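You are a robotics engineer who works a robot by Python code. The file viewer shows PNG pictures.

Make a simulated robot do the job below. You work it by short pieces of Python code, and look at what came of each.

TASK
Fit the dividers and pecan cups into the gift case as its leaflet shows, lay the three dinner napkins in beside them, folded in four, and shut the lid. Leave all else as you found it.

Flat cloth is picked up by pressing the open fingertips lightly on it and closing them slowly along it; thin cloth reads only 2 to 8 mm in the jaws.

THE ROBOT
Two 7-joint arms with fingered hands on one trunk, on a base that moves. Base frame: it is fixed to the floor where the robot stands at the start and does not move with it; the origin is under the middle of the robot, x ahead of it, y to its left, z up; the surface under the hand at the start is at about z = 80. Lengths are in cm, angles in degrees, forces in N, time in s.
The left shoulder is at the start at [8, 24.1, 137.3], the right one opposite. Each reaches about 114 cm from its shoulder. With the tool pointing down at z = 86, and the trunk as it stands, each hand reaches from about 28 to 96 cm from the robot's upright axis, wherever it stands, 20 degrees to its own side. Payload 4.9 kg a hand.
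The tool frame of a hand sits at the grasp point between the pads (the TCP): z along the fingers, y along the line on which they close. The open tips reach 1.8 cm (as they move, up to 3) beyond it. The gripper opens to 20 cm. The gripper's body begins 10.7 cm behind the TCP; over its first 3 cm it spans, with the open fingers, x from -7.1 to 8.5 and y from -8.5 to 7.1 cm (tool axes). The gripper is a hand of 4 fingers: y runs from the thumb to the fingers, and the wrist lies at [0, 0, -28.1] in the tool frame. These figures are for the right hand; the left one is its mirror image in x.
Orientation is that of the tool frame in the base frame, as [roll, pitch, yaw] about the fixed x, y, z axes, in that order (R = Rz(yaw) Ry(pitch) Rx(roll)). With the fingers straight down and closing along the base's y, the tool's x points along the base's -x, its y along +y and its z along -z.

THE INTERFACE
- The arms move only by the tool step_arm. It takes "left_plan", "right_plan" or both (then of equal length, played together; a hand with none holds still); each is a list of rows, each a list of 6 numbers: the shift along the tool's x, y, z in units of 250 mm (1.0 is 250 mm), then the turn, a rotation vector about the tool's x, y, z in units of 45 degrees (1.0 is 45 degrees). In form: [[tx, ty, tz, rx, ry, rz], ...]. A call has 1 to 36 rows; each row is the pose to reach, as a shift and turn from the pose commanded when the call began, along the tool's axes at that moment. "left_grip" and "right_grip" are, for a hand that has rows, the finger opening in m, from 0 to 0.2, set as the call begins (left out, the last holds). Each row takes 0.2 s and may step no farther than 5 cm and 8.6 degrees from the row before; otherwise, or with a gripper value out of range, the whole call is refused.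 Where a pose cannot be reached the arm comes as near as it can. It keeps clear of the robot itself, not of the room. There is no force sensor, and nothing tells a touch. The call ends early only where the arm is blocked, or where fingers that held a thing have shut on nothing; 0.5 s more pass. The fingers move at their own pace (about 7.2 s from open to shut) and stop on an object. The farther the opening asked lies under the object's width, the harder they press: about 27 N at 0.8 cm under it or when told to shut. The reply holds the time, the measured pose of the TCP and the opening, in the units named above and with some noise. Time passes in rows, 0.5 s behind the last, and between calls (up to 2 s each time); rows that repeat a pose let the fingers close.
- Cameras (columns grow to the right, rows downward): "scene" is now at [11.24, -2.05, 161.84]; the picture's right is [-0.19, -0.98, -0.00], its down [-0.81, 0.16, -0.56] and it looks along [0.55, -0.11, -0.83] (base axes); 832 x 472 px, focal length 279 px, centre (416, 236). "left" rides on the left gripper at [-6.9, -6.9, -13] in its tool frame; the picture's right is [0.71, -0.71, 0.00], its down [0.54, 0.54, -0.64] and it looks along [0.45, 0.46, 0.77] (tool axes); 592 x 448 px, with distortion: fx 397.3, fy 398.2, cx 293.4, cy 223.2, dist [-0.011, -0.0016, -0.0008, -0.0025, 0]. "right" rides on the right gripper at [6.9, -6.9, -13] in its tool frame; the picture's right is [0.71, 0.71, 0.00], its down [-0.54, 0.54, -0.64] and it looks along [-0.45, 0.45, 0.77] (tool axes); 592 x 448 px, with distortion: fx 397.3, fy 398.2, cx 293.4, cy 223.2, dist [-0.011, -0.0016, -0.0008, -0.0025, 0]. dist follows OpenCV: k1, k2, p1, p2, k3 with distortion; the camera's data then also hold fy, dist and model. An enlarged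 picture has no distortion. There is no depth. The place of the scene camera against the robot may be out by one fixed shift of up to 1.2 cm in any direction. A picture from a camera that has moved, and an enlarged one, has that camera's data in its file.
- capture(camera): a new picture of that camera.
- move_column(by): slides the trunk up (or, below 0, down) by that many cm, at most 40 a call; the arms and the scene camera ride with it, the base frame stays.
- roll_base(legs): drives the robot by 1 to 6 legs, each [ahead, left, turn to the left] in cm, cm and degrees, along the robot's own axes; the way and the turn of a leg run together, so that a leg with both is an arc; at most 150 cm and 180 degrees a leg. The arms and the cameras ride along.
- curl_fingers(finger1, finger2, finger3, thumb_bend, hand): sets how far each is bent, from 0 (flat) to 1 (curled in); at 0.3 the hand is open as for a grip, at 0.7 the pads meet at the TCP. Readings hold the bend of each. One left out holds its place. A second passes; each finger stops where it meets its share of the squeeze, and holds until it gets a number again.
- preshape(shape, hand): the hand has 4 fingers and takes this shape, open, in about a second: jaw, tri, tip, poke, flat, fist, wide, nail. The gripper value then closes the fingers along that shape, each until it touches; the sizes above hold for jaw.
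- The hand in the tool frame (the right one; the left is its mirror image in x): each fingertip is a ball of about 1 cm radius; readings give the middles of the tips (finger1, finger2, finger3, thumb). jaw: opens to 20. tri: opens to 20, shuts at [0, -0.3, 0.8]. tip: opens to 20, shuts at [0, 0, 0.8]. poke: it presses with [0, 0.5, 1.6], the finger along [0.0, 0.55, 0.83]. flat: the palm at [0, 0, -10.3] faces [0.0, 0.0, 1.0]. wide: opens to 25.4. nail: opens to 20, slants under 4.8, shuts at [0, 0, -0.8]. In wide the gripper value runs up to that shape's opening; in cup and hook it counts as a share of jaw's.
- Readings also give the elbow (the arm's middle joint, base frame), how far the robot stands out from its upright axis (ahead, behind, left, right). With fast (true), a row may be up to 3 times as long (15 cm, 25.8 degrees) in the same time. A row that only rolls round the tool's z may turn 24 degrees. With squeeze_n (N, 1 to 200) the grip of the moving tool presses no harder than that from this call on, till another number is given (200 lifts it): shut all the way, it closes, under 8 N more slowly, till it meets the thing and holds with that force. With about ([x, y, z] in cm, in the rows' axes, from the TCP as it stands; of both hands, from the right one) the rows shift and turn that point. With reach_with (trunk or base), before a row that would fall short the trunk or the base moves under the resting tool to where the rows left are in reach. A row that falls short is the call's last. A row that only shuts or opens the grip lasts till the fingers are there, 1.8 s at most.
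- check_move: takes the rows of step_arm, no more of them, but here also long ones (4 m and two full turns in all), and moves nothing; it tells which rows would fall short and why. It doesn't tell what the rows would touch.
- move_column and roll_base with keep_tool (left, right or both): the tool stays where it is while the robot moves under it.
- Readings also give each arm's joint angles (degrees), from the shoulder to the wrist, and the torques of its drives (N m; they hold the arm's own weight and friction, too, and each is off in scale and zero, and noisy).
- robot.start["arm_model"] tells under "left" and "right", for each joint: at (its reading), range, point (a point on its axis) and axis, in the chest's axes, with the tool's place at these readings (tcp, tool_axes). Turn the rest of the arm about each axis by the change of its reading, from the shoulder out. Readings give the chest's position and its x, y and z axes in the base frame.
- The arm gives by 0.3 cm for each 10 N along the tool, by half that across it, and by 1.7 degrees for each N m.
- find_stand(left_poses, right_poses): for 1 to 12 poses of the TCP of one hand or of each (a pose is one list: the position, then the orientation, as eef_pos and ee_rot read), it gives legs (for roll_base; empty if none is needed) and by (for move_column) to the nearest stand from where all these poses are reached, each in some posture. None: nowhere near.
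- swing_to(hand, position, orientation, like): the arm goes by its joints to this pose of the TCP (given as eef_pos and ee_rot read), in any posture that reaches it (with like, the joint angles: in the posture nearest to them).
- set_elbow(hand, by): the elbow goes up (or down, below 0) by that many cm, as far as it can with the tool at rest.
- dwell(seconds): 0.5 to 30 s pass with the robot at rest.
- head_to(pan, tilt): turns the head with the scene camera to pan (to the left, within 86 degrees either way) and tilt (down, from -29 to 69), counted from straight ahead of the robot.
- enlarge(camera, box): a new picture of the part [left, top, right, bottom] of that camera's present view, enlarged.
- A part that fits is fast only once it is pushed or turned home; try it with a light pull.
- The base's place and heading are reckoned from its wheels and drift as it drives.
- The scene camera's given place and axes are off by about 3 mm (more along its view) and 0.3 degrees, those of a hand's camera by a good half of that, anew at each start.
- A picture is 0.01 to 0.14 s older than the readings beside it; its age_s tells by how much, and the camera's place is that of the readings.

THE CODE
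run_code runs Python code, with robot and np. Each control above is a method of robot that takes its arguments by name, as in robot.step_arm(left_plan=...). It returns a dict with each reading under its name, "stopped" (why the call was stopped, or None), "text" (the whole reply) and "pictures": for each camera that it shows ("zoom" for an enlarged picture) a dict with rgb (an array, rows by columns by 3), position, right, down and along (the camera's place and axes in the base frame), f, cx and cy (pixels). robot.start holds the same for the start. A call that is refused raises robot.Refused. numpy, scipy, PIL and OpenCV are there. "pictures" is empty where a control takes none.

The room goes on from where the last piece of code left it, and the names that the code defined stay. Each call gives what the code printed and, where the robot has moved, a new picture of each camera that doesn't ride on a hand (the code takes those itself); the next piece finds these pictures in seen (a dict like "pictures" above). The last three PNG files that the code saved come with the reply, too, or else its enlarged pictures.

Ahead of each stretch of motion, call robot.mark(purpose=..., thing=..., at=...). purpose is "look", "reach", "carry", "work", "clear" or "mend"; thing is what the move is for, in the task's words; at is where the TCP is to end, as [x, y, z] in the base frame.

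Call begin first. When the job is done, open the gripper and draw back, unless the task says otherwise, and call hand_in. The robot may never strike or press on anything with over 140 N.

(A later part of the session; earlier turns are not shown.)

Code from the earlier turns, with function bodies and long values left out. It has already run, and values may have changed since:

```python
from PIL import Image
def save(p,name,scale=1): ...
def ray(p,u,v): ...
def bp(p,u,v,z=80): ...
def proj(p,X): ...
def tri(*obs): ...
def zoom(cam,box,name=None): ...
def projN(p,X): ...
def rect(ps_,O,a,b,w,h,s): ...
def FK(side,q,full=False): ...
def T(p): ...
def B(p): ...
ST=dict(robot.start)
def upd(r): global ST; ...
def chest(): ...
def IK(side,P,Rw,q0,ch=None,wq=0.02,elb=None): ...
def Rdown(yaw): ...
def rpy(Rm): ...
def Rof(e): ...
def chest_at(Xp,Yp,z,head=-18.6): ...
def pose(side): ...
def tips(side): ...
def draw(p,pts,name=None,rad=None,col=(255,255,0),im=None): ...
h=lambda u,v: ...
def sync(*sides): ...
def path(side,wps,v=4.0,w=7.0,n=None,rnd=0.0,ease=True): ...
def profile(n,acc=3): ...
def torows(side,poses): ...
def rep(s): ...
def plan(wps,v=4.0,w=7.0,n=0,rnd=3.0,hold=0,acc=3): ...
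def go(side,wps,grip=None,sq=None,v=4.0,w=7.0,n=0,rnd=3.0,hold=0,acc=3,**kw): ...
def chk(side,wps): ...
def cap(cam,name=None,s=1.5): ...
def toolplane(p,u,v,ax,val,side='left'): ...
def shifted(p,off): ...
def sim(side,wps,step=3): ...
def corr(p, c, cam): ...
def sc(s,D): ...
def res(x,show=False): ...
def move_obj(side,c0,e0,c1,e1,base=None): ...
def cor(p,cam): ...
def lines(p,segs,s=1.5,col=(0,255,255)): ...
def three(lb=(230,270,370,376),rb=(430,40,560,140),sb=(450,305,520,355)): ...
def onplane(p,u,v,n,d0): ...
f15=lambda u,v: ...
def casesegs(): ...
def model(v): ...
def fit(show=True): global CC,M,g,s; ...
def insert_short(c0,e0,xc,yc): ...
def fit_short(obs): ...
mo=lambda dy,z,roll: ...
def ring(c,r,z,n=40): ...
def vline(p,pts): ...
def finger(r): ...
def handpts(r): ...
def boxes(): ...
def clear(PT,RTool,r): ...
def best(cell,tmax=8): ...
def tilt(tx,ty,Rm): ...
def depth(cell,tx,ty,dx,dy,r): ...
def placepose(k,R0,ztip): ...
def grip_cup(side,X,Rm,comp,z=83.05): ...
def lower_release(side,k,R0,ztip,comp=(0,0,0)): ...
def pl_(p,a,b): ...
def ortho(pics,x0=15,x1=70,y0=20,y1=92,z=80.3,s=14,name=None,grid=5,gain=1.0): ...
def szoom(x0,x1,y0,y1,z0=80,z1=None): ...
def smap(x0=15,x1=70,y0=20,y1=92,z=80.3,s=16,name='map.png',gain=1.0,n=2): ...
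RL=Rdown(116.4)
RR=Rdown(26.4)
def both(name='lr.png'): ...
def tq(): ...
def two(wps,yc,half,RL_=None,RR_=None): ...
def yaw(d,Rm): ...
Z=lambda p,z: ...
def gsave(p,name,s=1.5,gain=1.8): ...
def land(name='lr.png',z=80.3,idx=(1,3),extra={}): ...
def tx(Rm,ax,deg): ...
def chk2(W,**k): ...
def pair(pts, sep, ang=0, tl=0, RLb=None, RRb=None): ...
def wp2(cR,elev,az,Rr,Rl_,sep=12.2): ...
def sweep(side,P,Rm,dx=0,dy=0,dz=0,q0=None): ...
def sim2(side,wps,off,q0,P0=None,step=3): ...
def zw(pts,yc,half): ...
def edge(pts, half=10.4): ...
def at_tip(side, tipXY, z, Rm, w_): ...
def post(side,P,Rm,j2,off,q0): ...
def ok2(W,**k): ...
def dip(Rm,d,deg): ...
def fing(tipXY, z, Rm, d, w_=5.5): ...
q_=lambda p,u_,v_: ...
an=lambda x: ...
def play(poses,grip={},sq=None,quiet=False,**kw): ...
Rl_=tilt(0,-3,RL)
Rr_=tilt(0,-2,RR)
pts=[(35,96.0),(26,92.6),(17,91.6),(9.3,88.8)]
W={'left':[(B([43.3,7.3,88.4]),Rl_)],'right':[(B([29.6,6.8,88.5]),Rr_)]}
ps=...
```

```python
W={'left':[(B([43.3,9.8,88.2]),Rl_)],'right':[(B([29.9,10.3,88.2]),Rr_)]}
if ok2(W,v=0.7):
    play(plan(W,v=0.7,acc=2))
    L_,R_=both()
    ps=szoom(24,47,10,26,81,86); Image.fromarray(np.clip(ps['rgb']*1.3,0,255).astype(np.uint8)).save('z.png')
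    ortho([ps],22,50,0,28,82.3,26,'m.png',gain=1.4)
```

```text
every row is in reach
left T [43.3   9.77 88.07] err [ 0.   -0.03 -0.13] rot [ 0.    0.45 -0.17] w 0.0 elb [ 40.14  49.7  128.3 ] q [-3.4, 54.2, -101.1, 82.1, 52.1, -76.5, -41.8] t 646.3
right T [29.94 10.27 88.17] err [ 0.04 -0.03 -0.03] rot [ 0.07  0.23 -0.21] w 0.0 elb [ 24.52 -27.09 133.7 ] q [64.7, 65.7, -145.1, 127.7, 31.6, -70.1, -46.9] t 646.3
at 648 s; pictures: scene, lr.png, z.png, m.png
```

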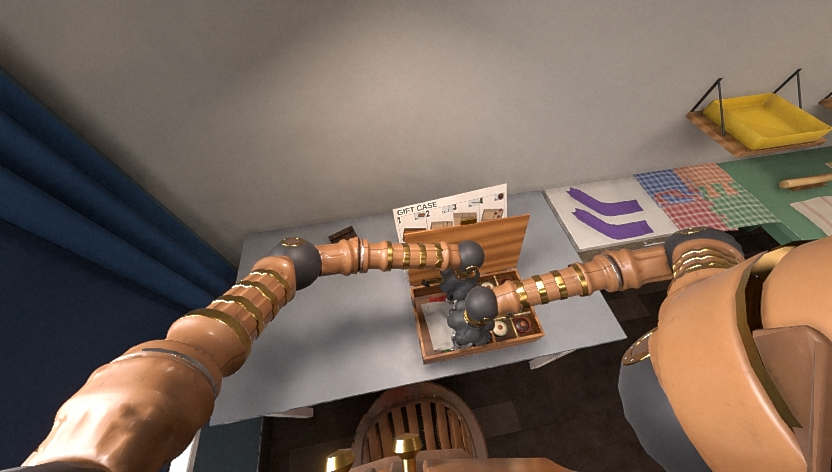

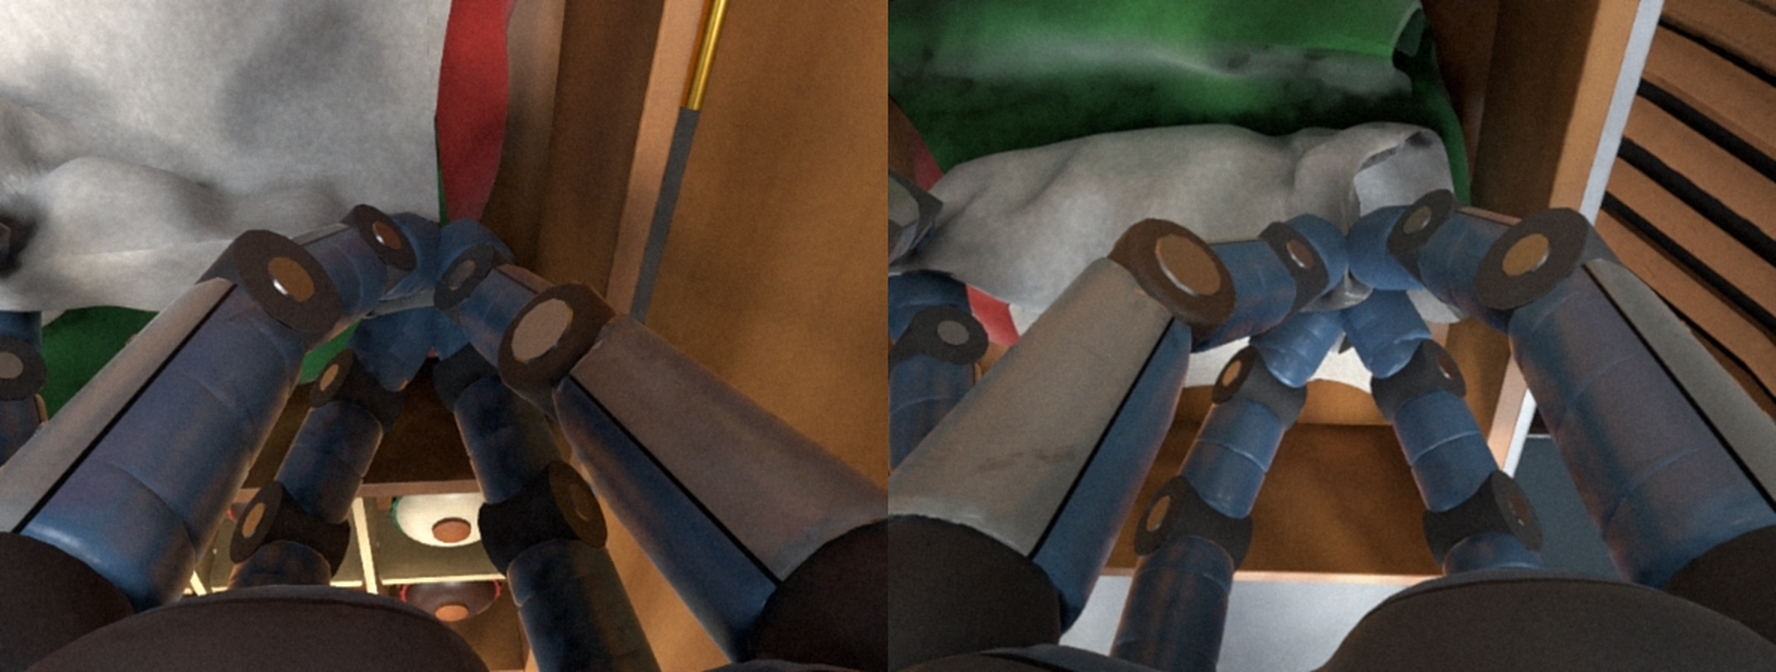

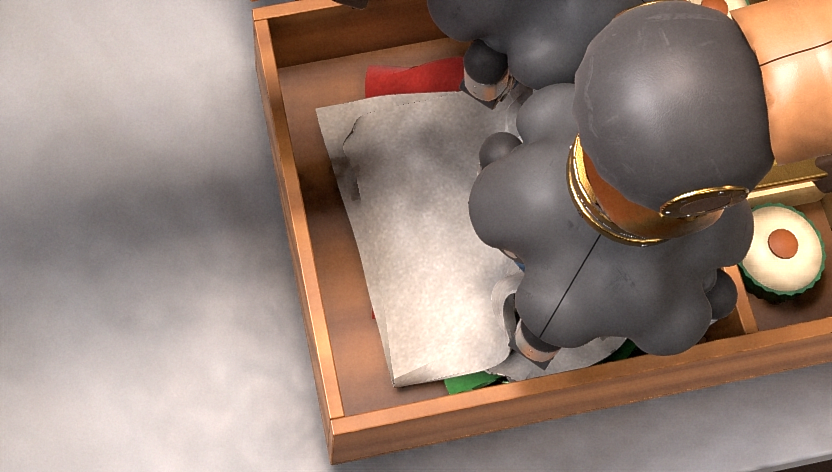

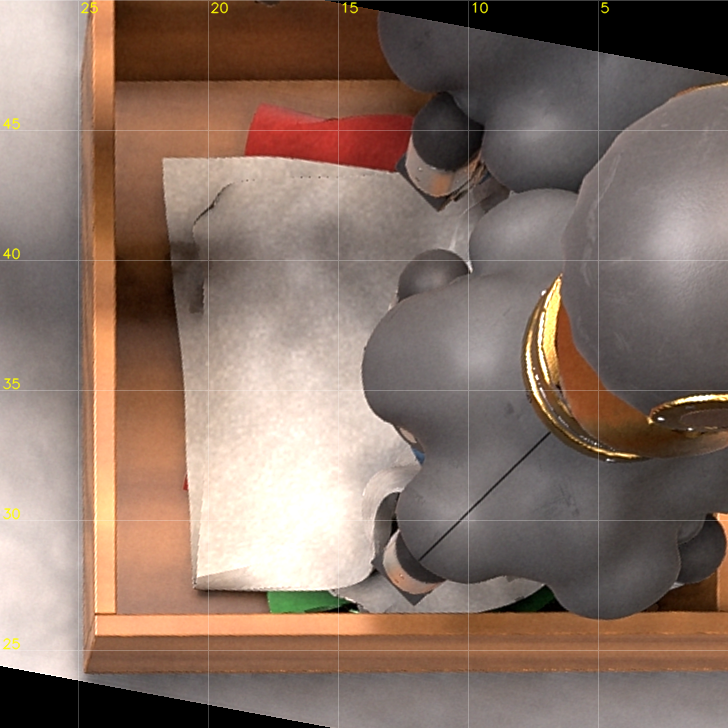

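```python
robot.mark(purpose='mend',thing='white napkin',at=[float(v) for v in B([44.2,27.5,96.5])])
pts=[(43.4,13.5,94),(44.0,18.5,98.8),(44.2,24,98.8),(44.2,27.5,96.8)]
W={'left':[(B([x_,y_,z_]),Rl_) for x_,y_,z_ in pts],'right':[(B([x_-13.7,y_,z_]),Rr_) for x_,y_,z_ in pts]}
if ok2(W,v=1.6):
    play(plan(W,v=1.6,rnd=2))
    L_,R_=both()
    ps=szoom(24,47,8,32,81,92); Image.fromarray(np.clip(ps['rgb']*1.3,0,255).astype(np.uint8)).save('z.png')
    ortho([ps],22,50,0,34,83,24,'m.png',gain=1.4)
```

```text
every row is in reach
left T [44.2  27.58 96.67] err [ 0.    0.08 -0.13] rot [ 0.14  0.31 -0.06] w 0.0 elb [ 40.91  68.42 132.1 ] q [24.7, 60.9, -110.6, 110.6, 52.4, -83.6, -42.0] t 651.7
right T [30.56 27.52 96.74] err [ 0.06  0.02 -0.06] rot [-0.07  0.37 -0.11] w 0.0 elb [ 32.9  -13.72 126.7 ] q [43.4, 53.6, -125.1, 130.5, 39.4, -92.3, -36.2] t 651.7
at 653 s; pictures: scene, lr.png, z.png, m.png
```

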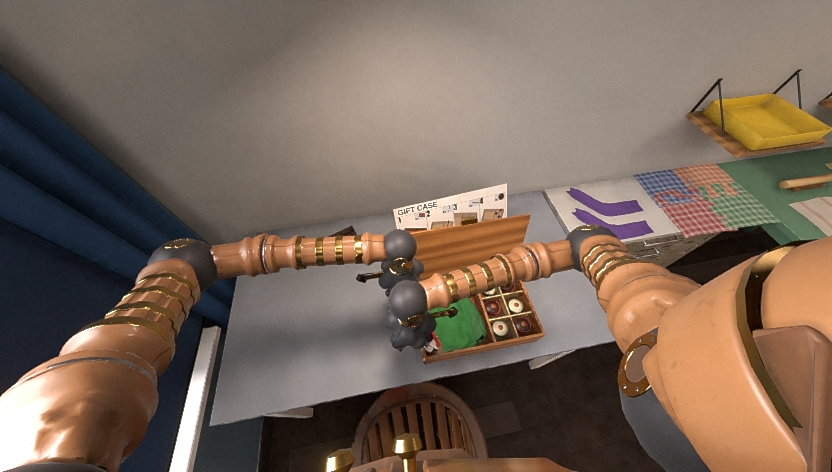

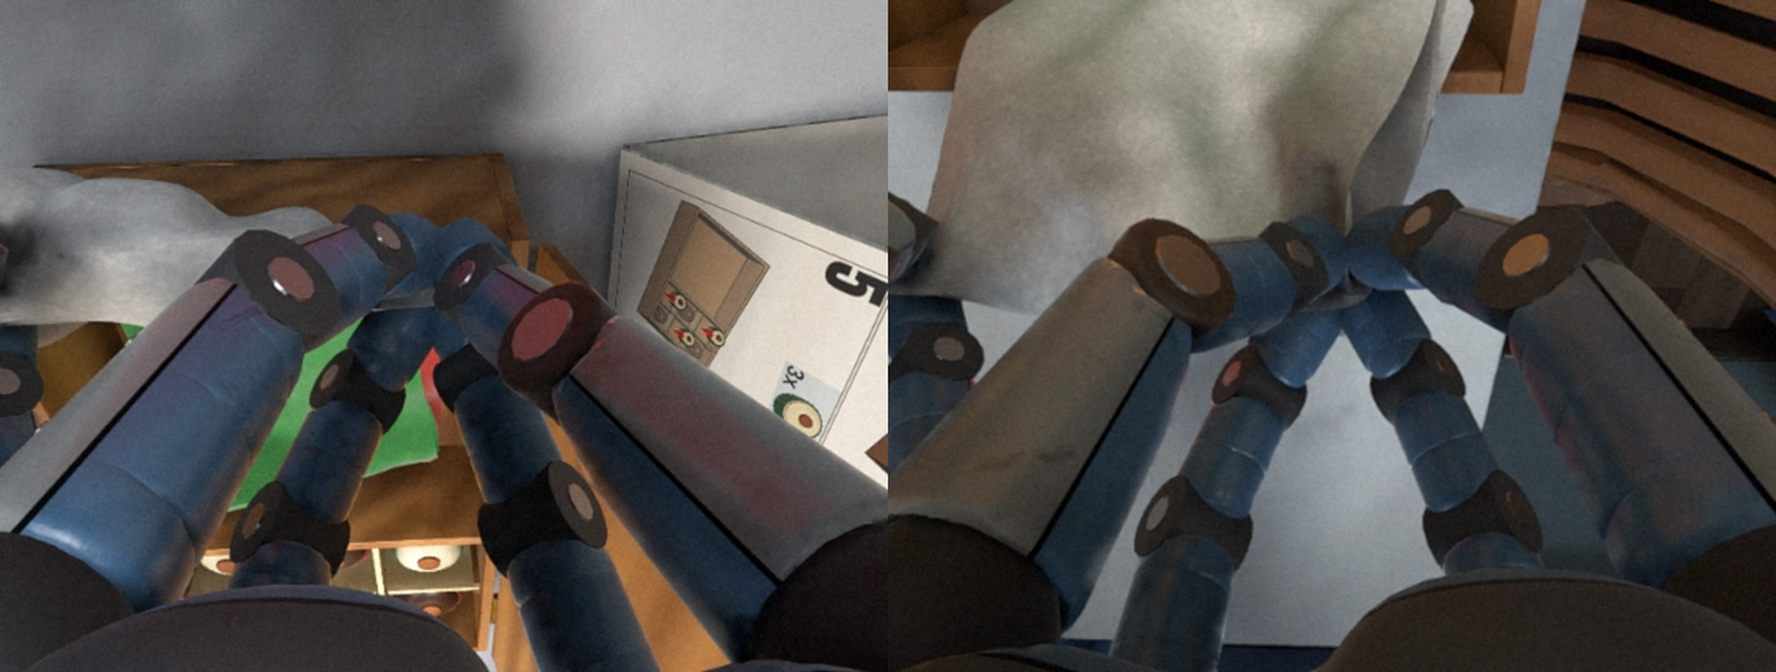

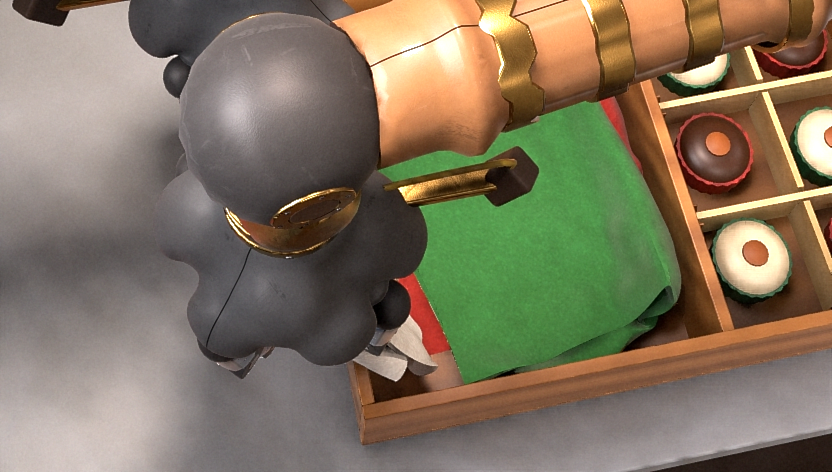

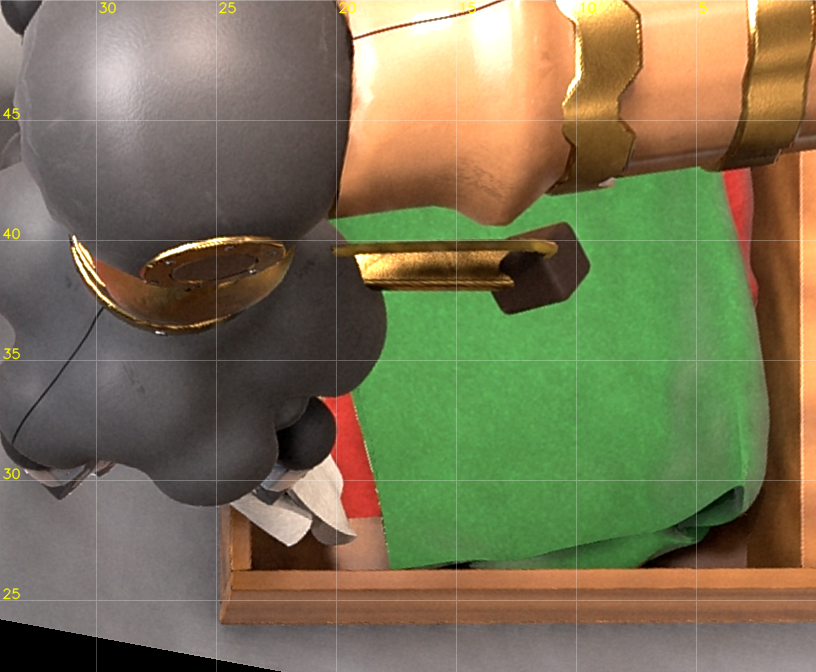

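```python
robot.mark(purpose='carry',thing='white napkin',at=[float(v) for v in B([43.3,12.8,88.3])])
pts=[(44.4,28.2,94.0),(44.2,24,92.8),(43.8,19.5,91.3)]
W={'left':[(B([x_,y_,z_]),Rl_) for x_,y_,z_ in pts],'right':[(B([x_-13.7,y_,z_]),Rr_) for x_,y_,z_ in pts]}
if ok2(W,v=1.0):
    play(plan(W,v=1.0,rnd=1))
    L_,R_=both()
    ps=szoom(24,47,8,32,81,92); Image.fromarray(np.clip(ps['rgb']*1.3,0,255).astype(np.uint8)).save('z.png')
    ortho([ps],22,50,0,34,82,24,'m.png',gain=1.4)
```

```text
every row is in reach
left T [43.83 19.49 91.14] err [ 0.03 -0.01 -0.16] rot [ 0.21  0.24 -0.06] w 0.0 elb [ 40.94  59.89 129.  ] q [12.4, 56.0, -107.5, 97.5, 50.4, -80.3, -41.4] t 656.7
right T [30.14 19.5  91.22] err [ 0.04  0.   -0.08] rot [ 0.07  0.37 -0.11] w 0.0 elb [ 29.72 -20.6  129.7 ] q [53.6, 59.5, -137.1, 129.1, 34.7, -80.4, -39.9] t 656.7
at 658 s; pictures: scene, lr.png, z.png, m.png
```

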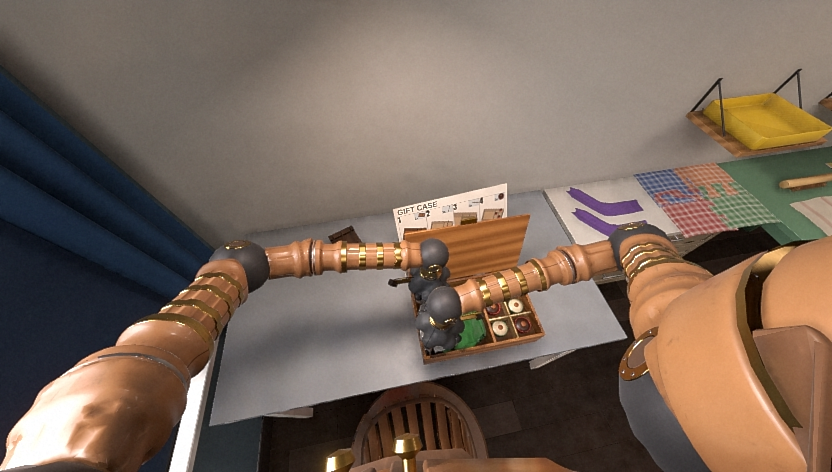

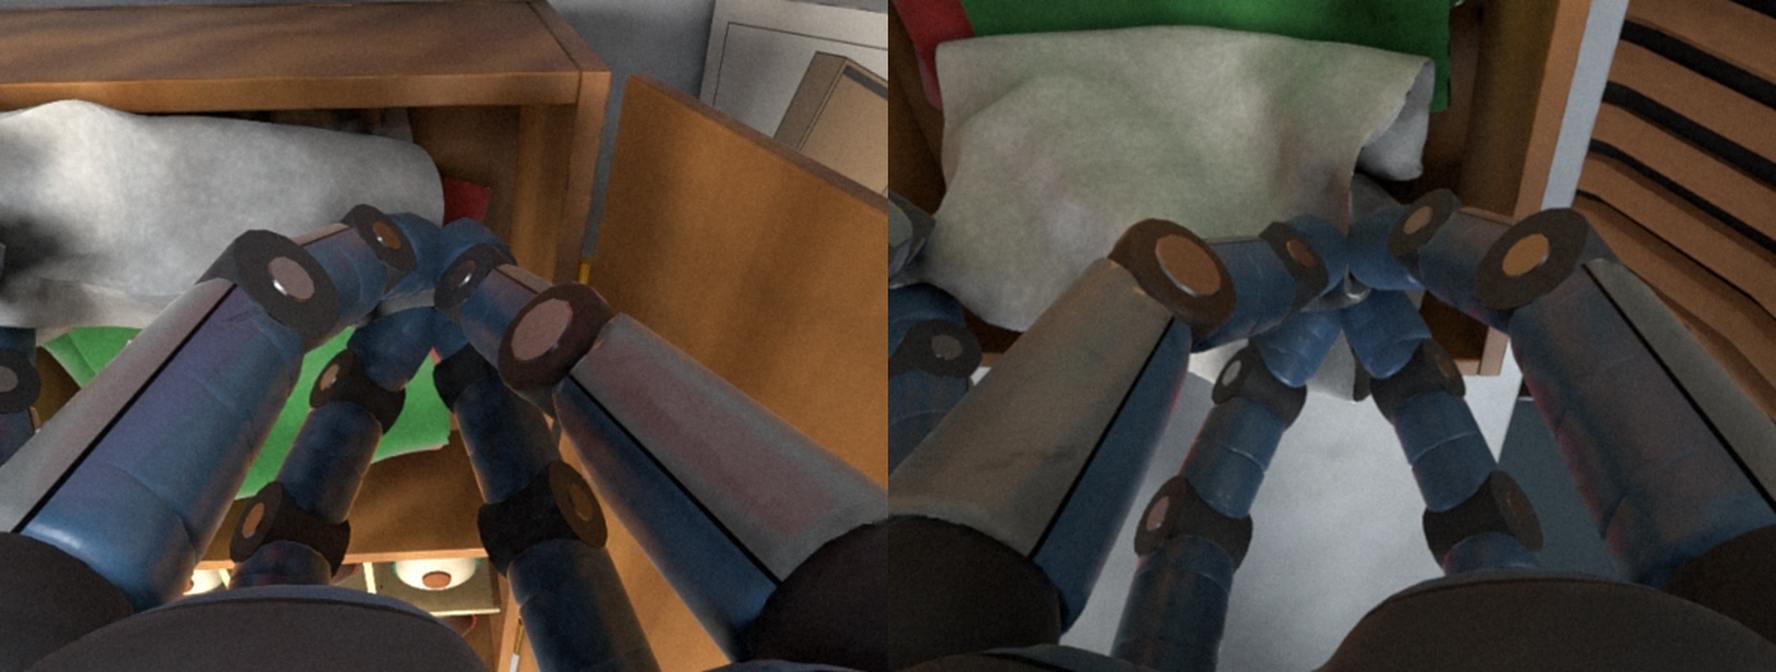

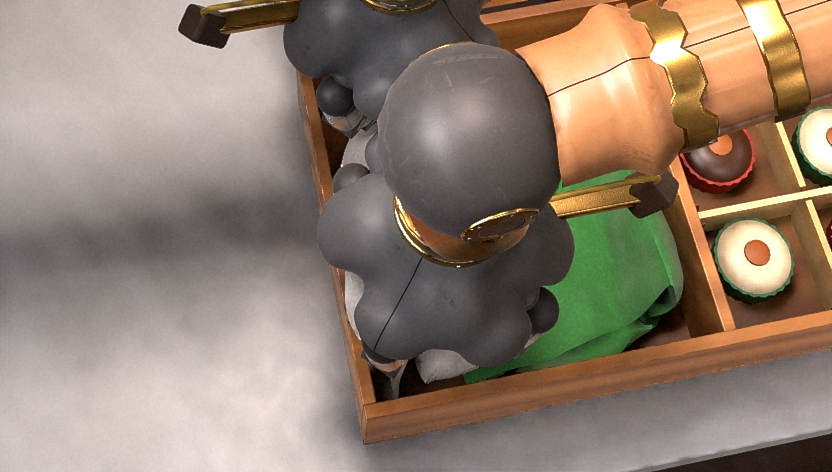

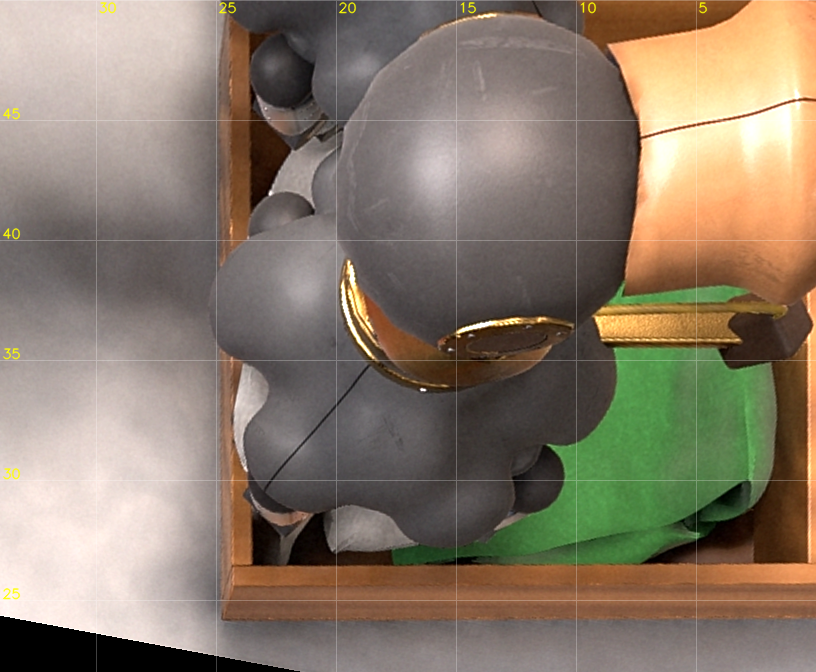

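```python
pts=[(43.5,16.3,89.4),(43.3,13.0,88.2)]
W={'left':[(B([x_,y_-0.5*i,z_]),Rl_) for i,(x_,y_,z_) in enumerate(pts)],'right':[(B([x_-13.5,y_,z_]),Rr_) for x_,y_,z_ in pts]}
if ok2(W,v=1.0):
    play(plan(W,v=1.0,rnd=1))
    L_,R_=both()
    ps=szoom(24,47,8,32,81,92); Image.fromarray(np.clip(ps['rgb']*1.3,0,255).astype(np.uint8)).save('z.png')
    ortho([ps],22,50,0,34,82,24,'m.png',gain=1.4)
```

```text
every row is in reach
left T [43.27 12.51 88.06] err [-0.03  0.01 -0.14] rot [ 0.21  0.38 -0.16] w 0.0 elb [ 40.04  52.51 127.6 ] q [1.1, 53.3, -102.5, 86.0, 50.4, -77.9, -42.0] t 662.4
right T [29.88 13.02 88.17] err [ 0.08  0.02 -0.03] rot [ 0.07  0.23 -0.11] w 0.0 elb [ 26.86 -24.94 132.6 ] q [60.3, 64.2, -143.9, 127.5, 31.9, -71.9, -43.4] t 662.4
at 664 s; pictures: scene, lr.png, z.png, m.png
```

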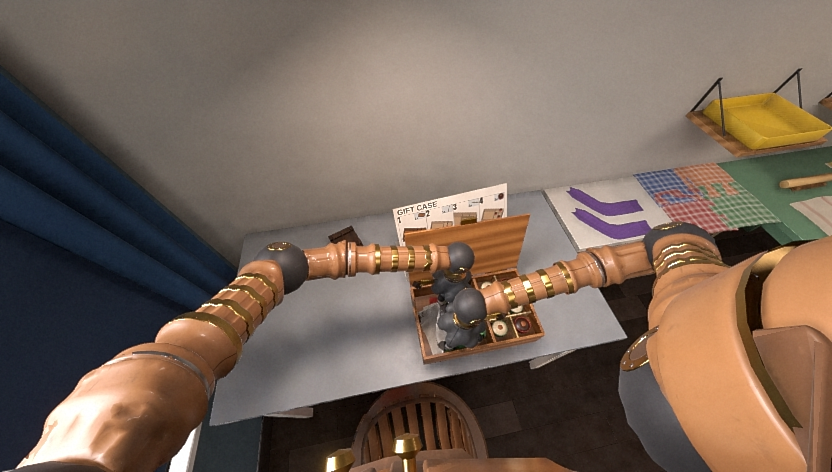

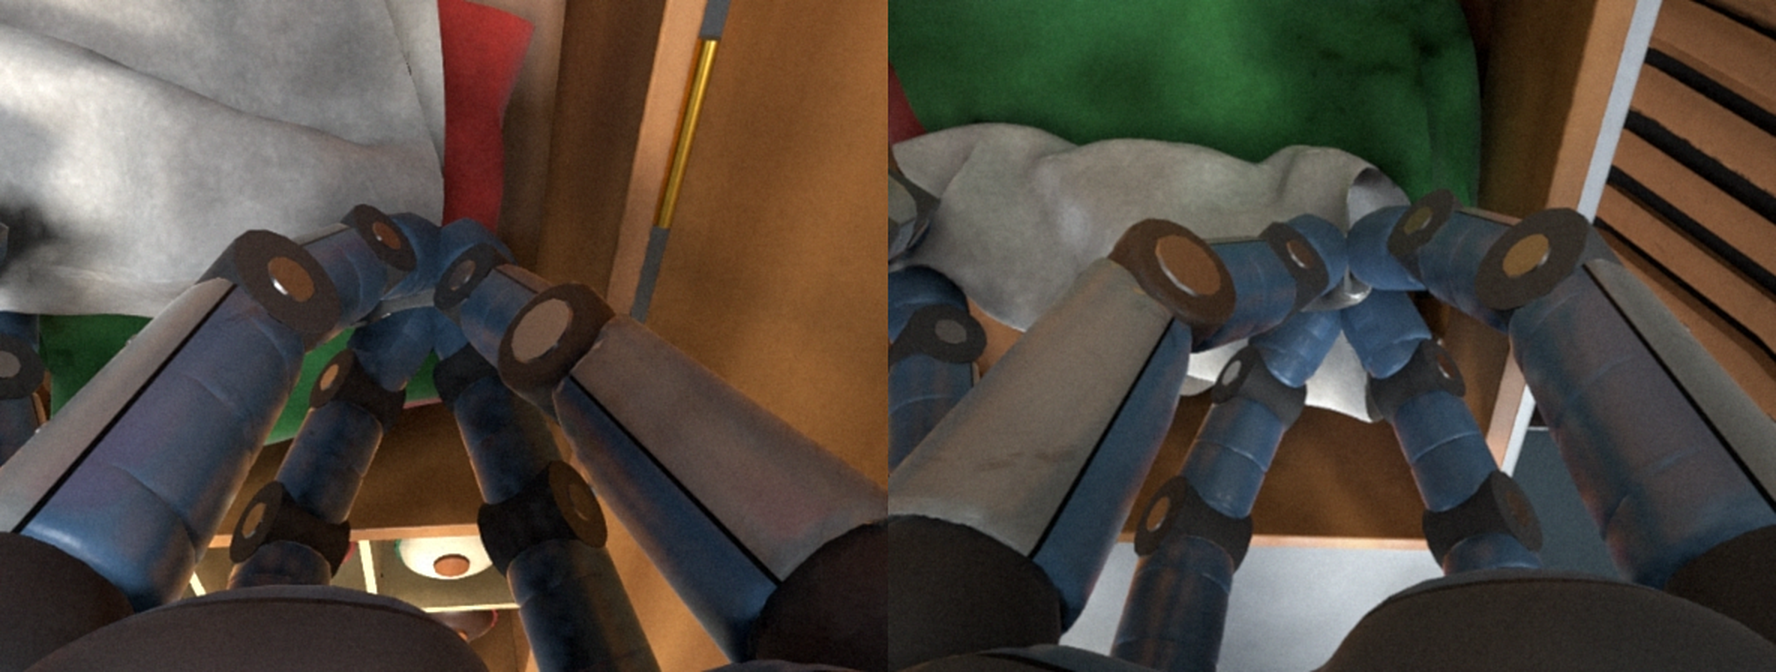

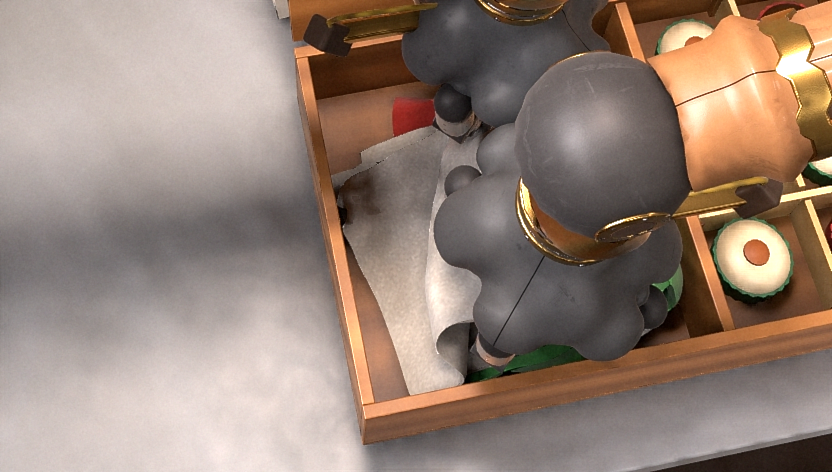

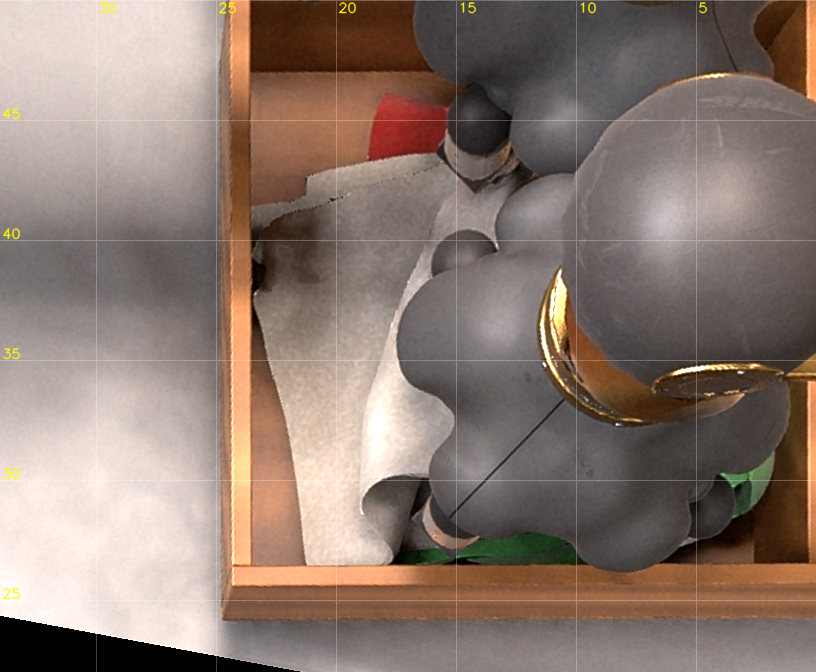

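```python
W={'left':[(B([43.3,11.0,88.1]),Rl_)],'right':[(B([29.9,10.8,88.1]),Rr_)]}
if ok2(W,v=0.7):
    play(plan(W,v=0.7,acc=2))
    L_,R_=both()
    ps=szoom(24,47,8,32,81,92); Image.fromarray(np.clip(ps['rgb']*1.3,0,255).astype(np.uint8)).save('z.png')
    ortho([ps],22,50,0,34,82,24,'m.png',gain=1.4)
```

```text
every row is in reach
left T [43.29 11.02 87.99] err [-0.01  0.02 -0.11] rot [0.42 0.45 0.04] w 0.0 elb [ 40.08  50.84 127.9 ] q [-1.6, 53.8, -101.5, 83.7, 51.4, -77.4, -41.7] t 667.6
right T [29.92 10.8  88.07] err [ 0.02 -0.   -0.03] rot [-0.14  0.16 -0.02] w 0.0 elb [ 26.16 -26.33 134.  ] q [62.0, 66.4, -145.3, 127.8, 31.6, -69.8, -44.3] t 667.6
at 669 s; pictures: scene, lr.png, z.png, m.png
```

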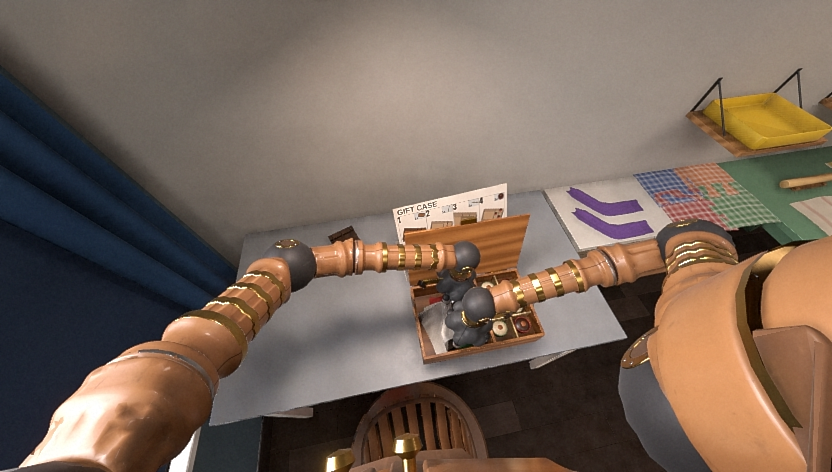

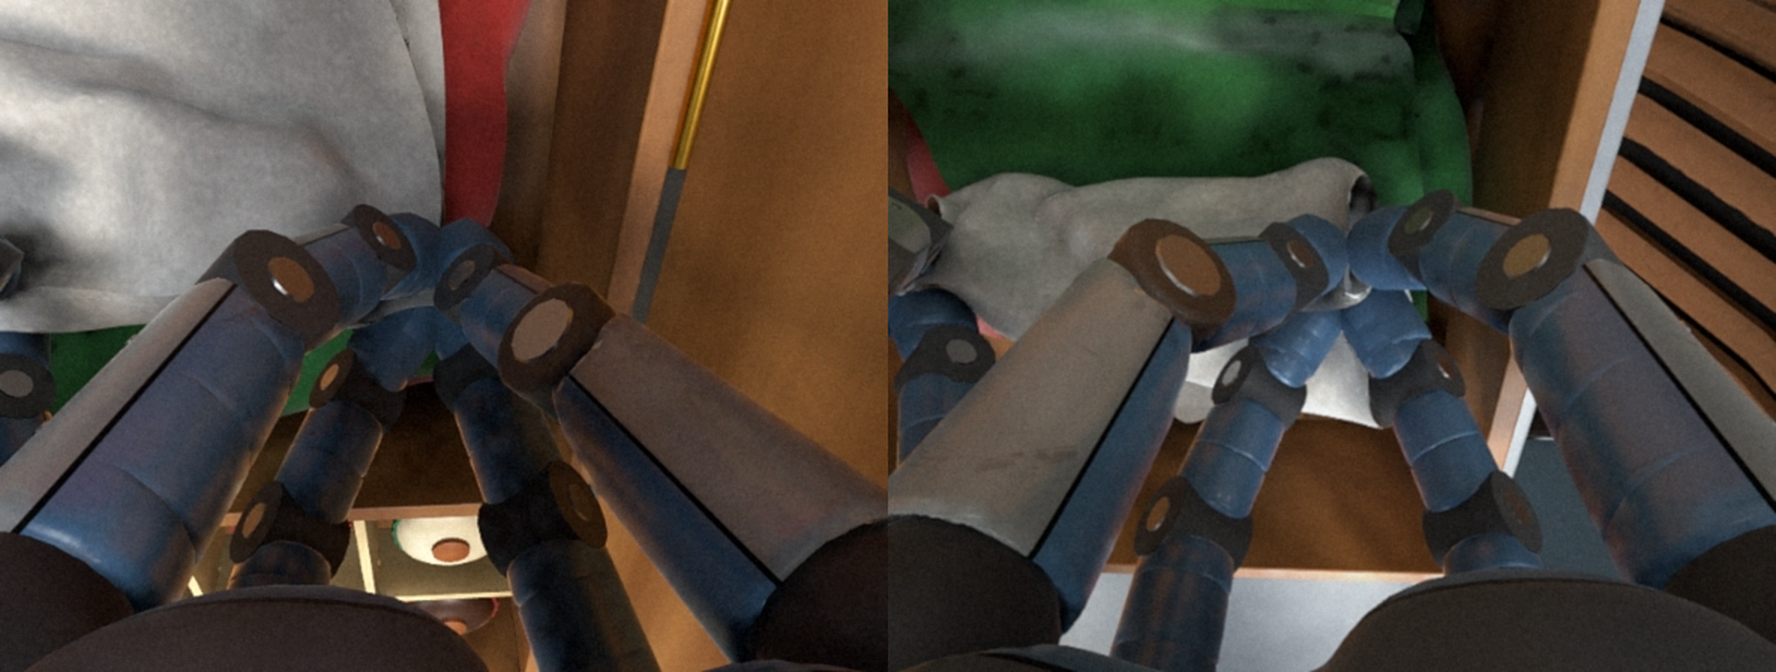

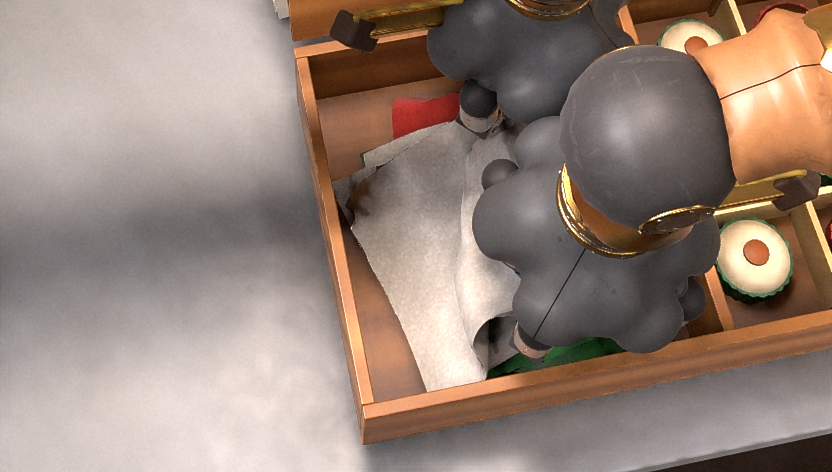

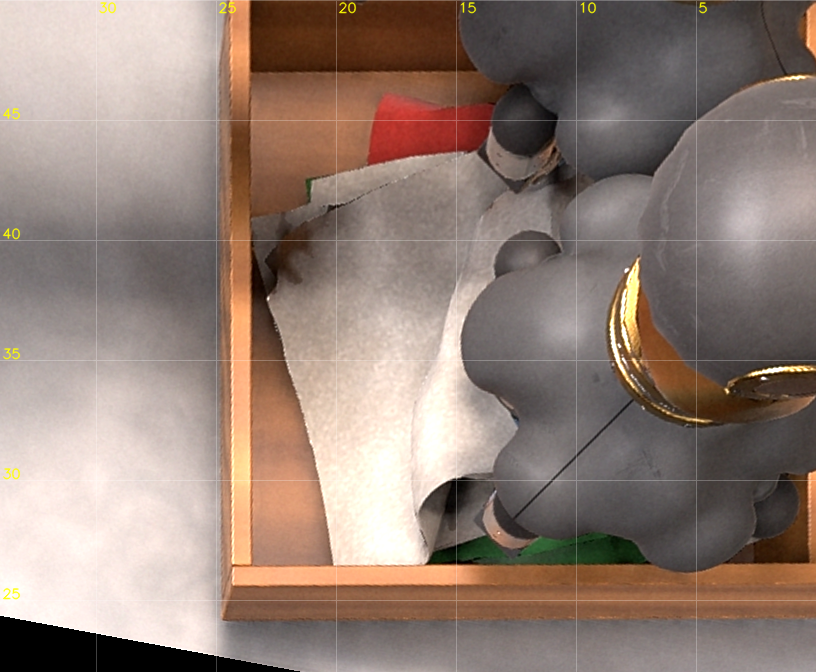

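```python
robot.mark(purpose='clear',thing='white napkin',at=[float(v) for v in B([43,9,96])])
W={'left':[(B([43.0,8.8,88.2]),Rl_)],'right':[(B([29.9,8.8,88.4]),Rr_)]}
play(plan(W,n=7,hold=1),{'left':3.2,'right':3.8})
L_,R_=both()
ps=szoom(24,47,0,26,81,92); Image.fromarray(np.clip(ps['rgb']*1.3,0,255).astype(np.uint8)).save('z.png')
```

```text
left T [43.07  8.8  88.05] err [ 0.07 -0.   -0.15] rot [ 0.07  0.81 -0.18] w 3.18 elb [ 39.83  48.75 128.  ] q [-4.9, 53.7, -99.5, 80.9, 52.2, -77.0, -42.3] t 671.4
right T [29.91  8.83 88.37] err [ 0.01  0.03 -0.03] rot [ 0.   -0.12 -0.02] w 3.93 elb [ 25.47 -27.72 135.5 ] q [63.8, 68.6, -146.4, 128.5, 31.3, -67.7, -45.1] t 671.4
at 671 s; pictures: scene, lr.png, z.png
```

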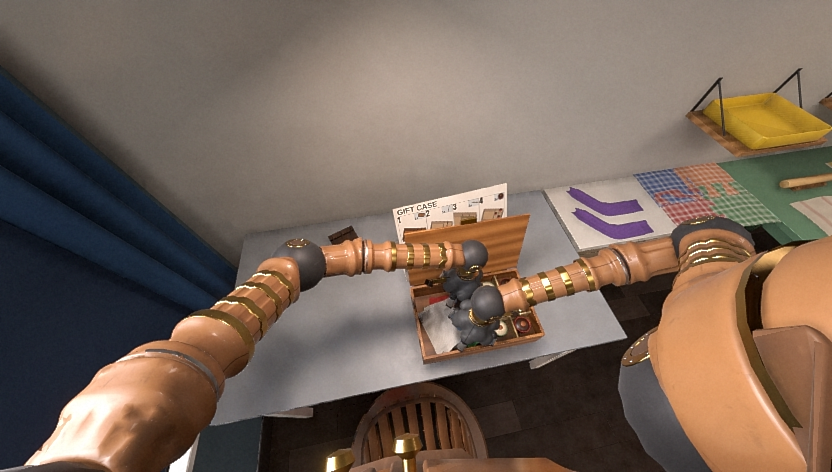

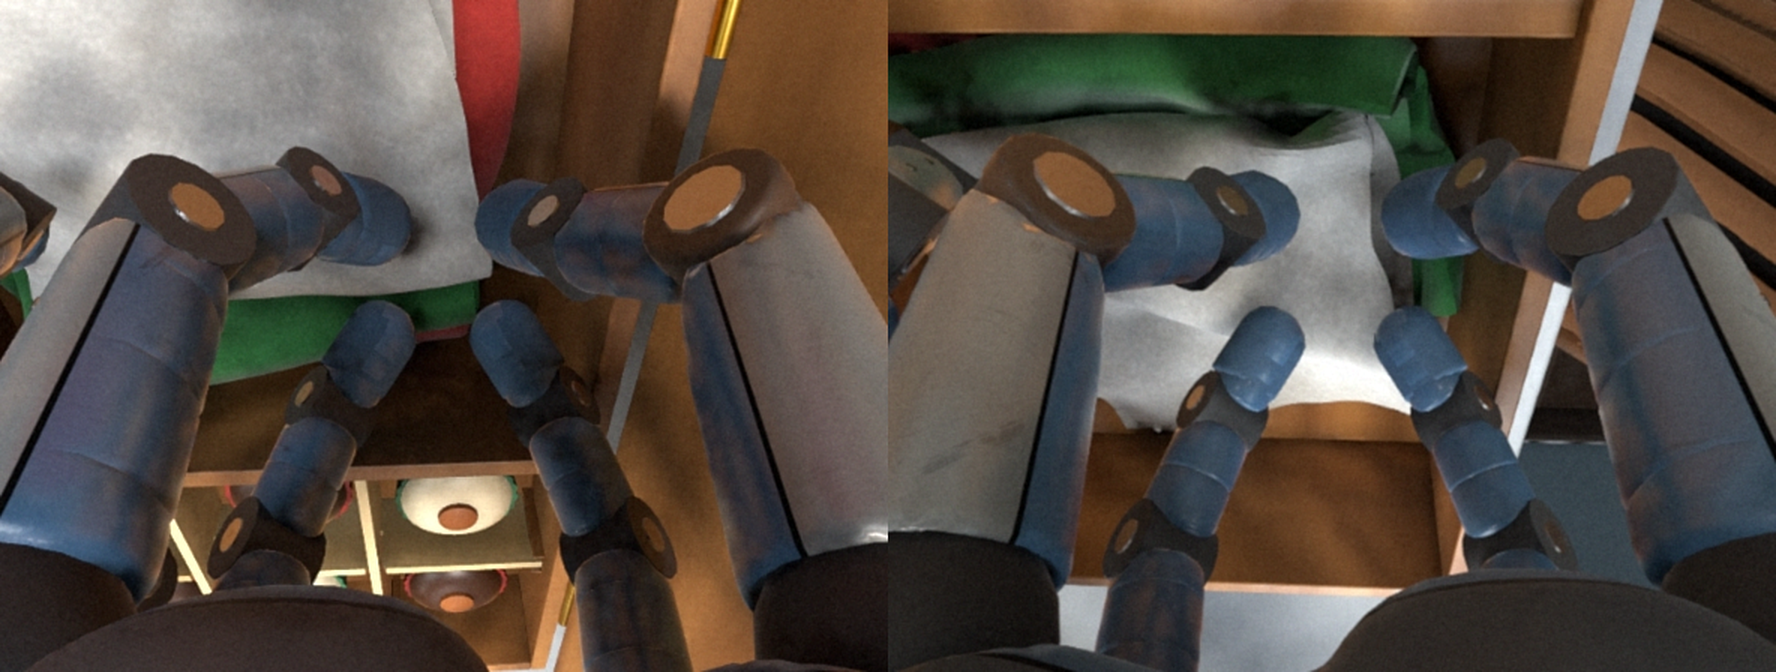

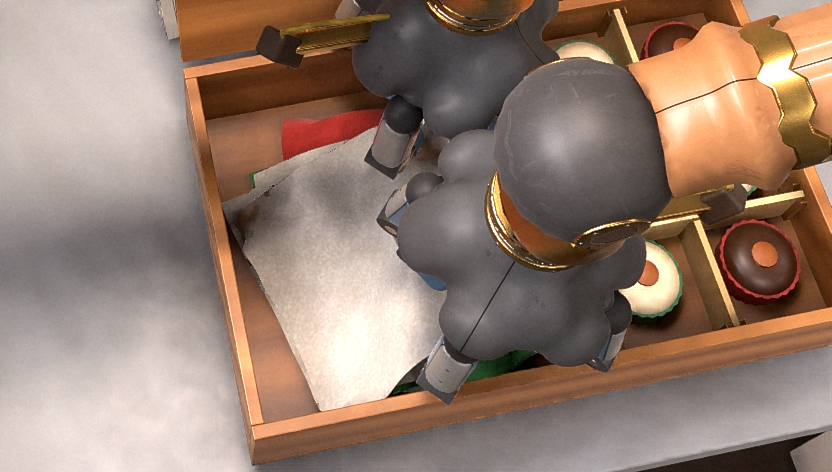

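```python
p1=szoom(48,57,-17,27,88,114); Image.fromarray(np.clip(p1['rgb']*1.2,0,255).astype(np.uint8)).save('a.png')
p2=szoom(52,57,-2,12,108,114); Image.fromarray(np.clip(p2['rgb']*1.2,0,255).astype(np.uint8)).save('b.png')
p3=szoom(22,28,-6,16,80,90); Image.fromarray(np.clip(p3['rgb']*1.2,0,255).astype(np.uint8)).save('c.png')
print(T(p1['position']))
```

```text
[  8.69  29.69 179.05]
at 671 s; pictures: a.png, b.png, c.png
```

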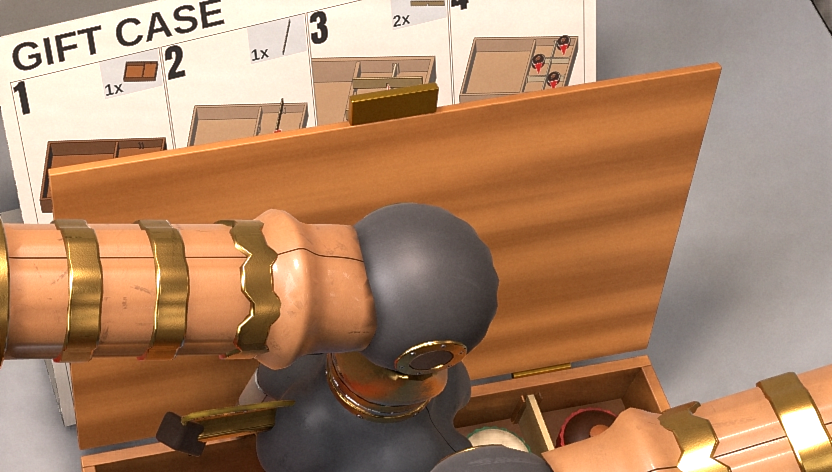

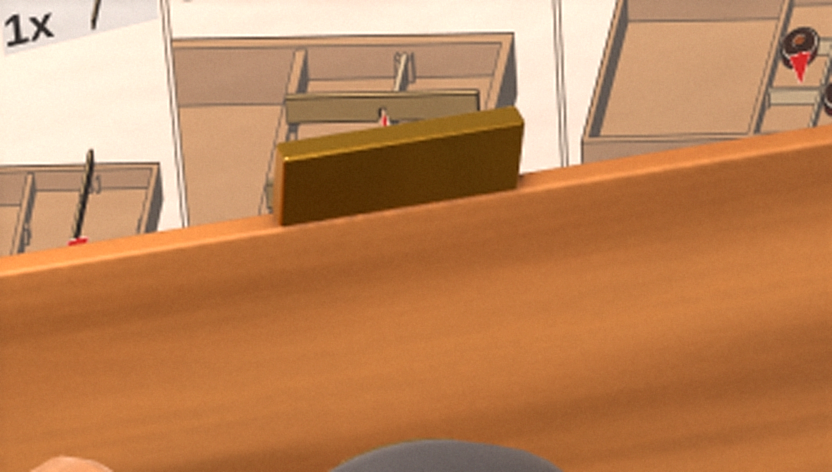

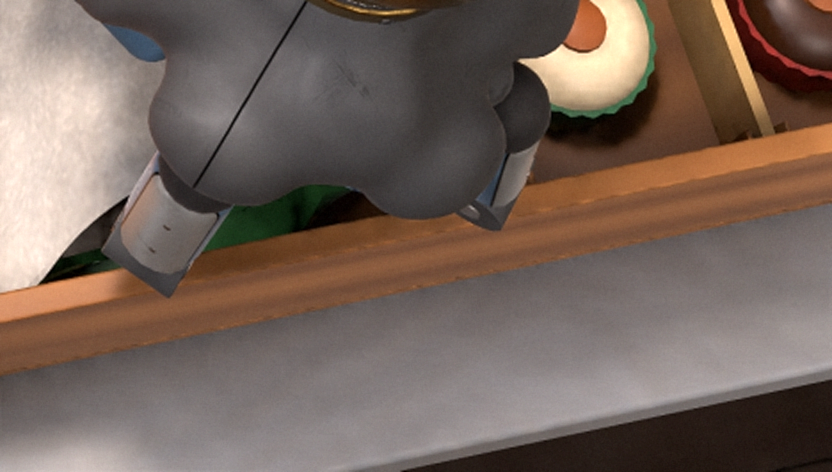

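```python
h0=B([48.65,0,89.2]); h1=B([54.8,0,111.8]); er=(h1-h0)/np.linalg.norm(h1-h0); en=np.cross(B([0,1,0]),er); en/=np.linalg.norm(en)
def onl(p,u,v,off=0):
    o,d=ray(p,u,v); return o+d*(((h0+en*off)-o)@en)/(d@en)
for nm,(p,u,v) in dict(bl=(p2,283,225),br=(p2,517,189),tl=(p2,283,160),tr=(p2,523,122),Lc=(p1,51,175),Rc=(p1,720,69),Lb=(p1,80,449),Rb=(p1,646,349)).items():
    X=onl(p,u,v); print(nm,T(X).round(2),round(float((X-h0)@er),2))
print(B([0,1,0]),T(en))
# chair
s_=cor(cap('scene'),'scene'); print([T(bp(s_,420,383,z)).round(1) for z in (45,60,75)],[T(bp(s_,487,450,z)).round(1) for z in (45,60,75)])
print({k:v for k,v in ST.items() if 'stand' in k or 'out' in k})
```

```text
bl [ 54.86   7.73 112.03] 23.66
br [ 54.86   2.81 112.03] 23.66
tl [ 55.3    7.83 113.65] 25.34
tr [ 55.31   2.85 113.69] 25.38
Lc [ 54.8   24.8  111.81] 23.43
Rc [ 54.86 -14.12 112.  ] 23.63
Lb [48.62 24.75 89.09] -0.11
Rb [ 48.67 -14.18  89.28] 0.08
[0.32 0.95 0.  ] [ 0.96 -0.   -0.26]
[array([23.3, 25.8, 45. ]), array([21.6, 26.2, 60. ]), array([20. , 26.6, 75. ])] [array([-3.8,  5. , 45. ]), array([-2.4,  7.7, 60. ]), array([-1. , 10.5, 75. ])]
{'stands out': [54.0, 30.0, 32.0, 68.0], "left joints allow a turn about the tool's z of": [140.0, -240.0], "right joints allow a turn about the tool's z of": [260.0, -120.0], 'left hand out of reach, approached as far as the arm can': 'row 1', 'right hand out of reach, approached as far as the arm can': 'row 2 (row 2: the arm is stretched; short by 0.4 cm and 0.0 degrees)'}
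at 671 s; pictures: none, as the robot has not moved
```

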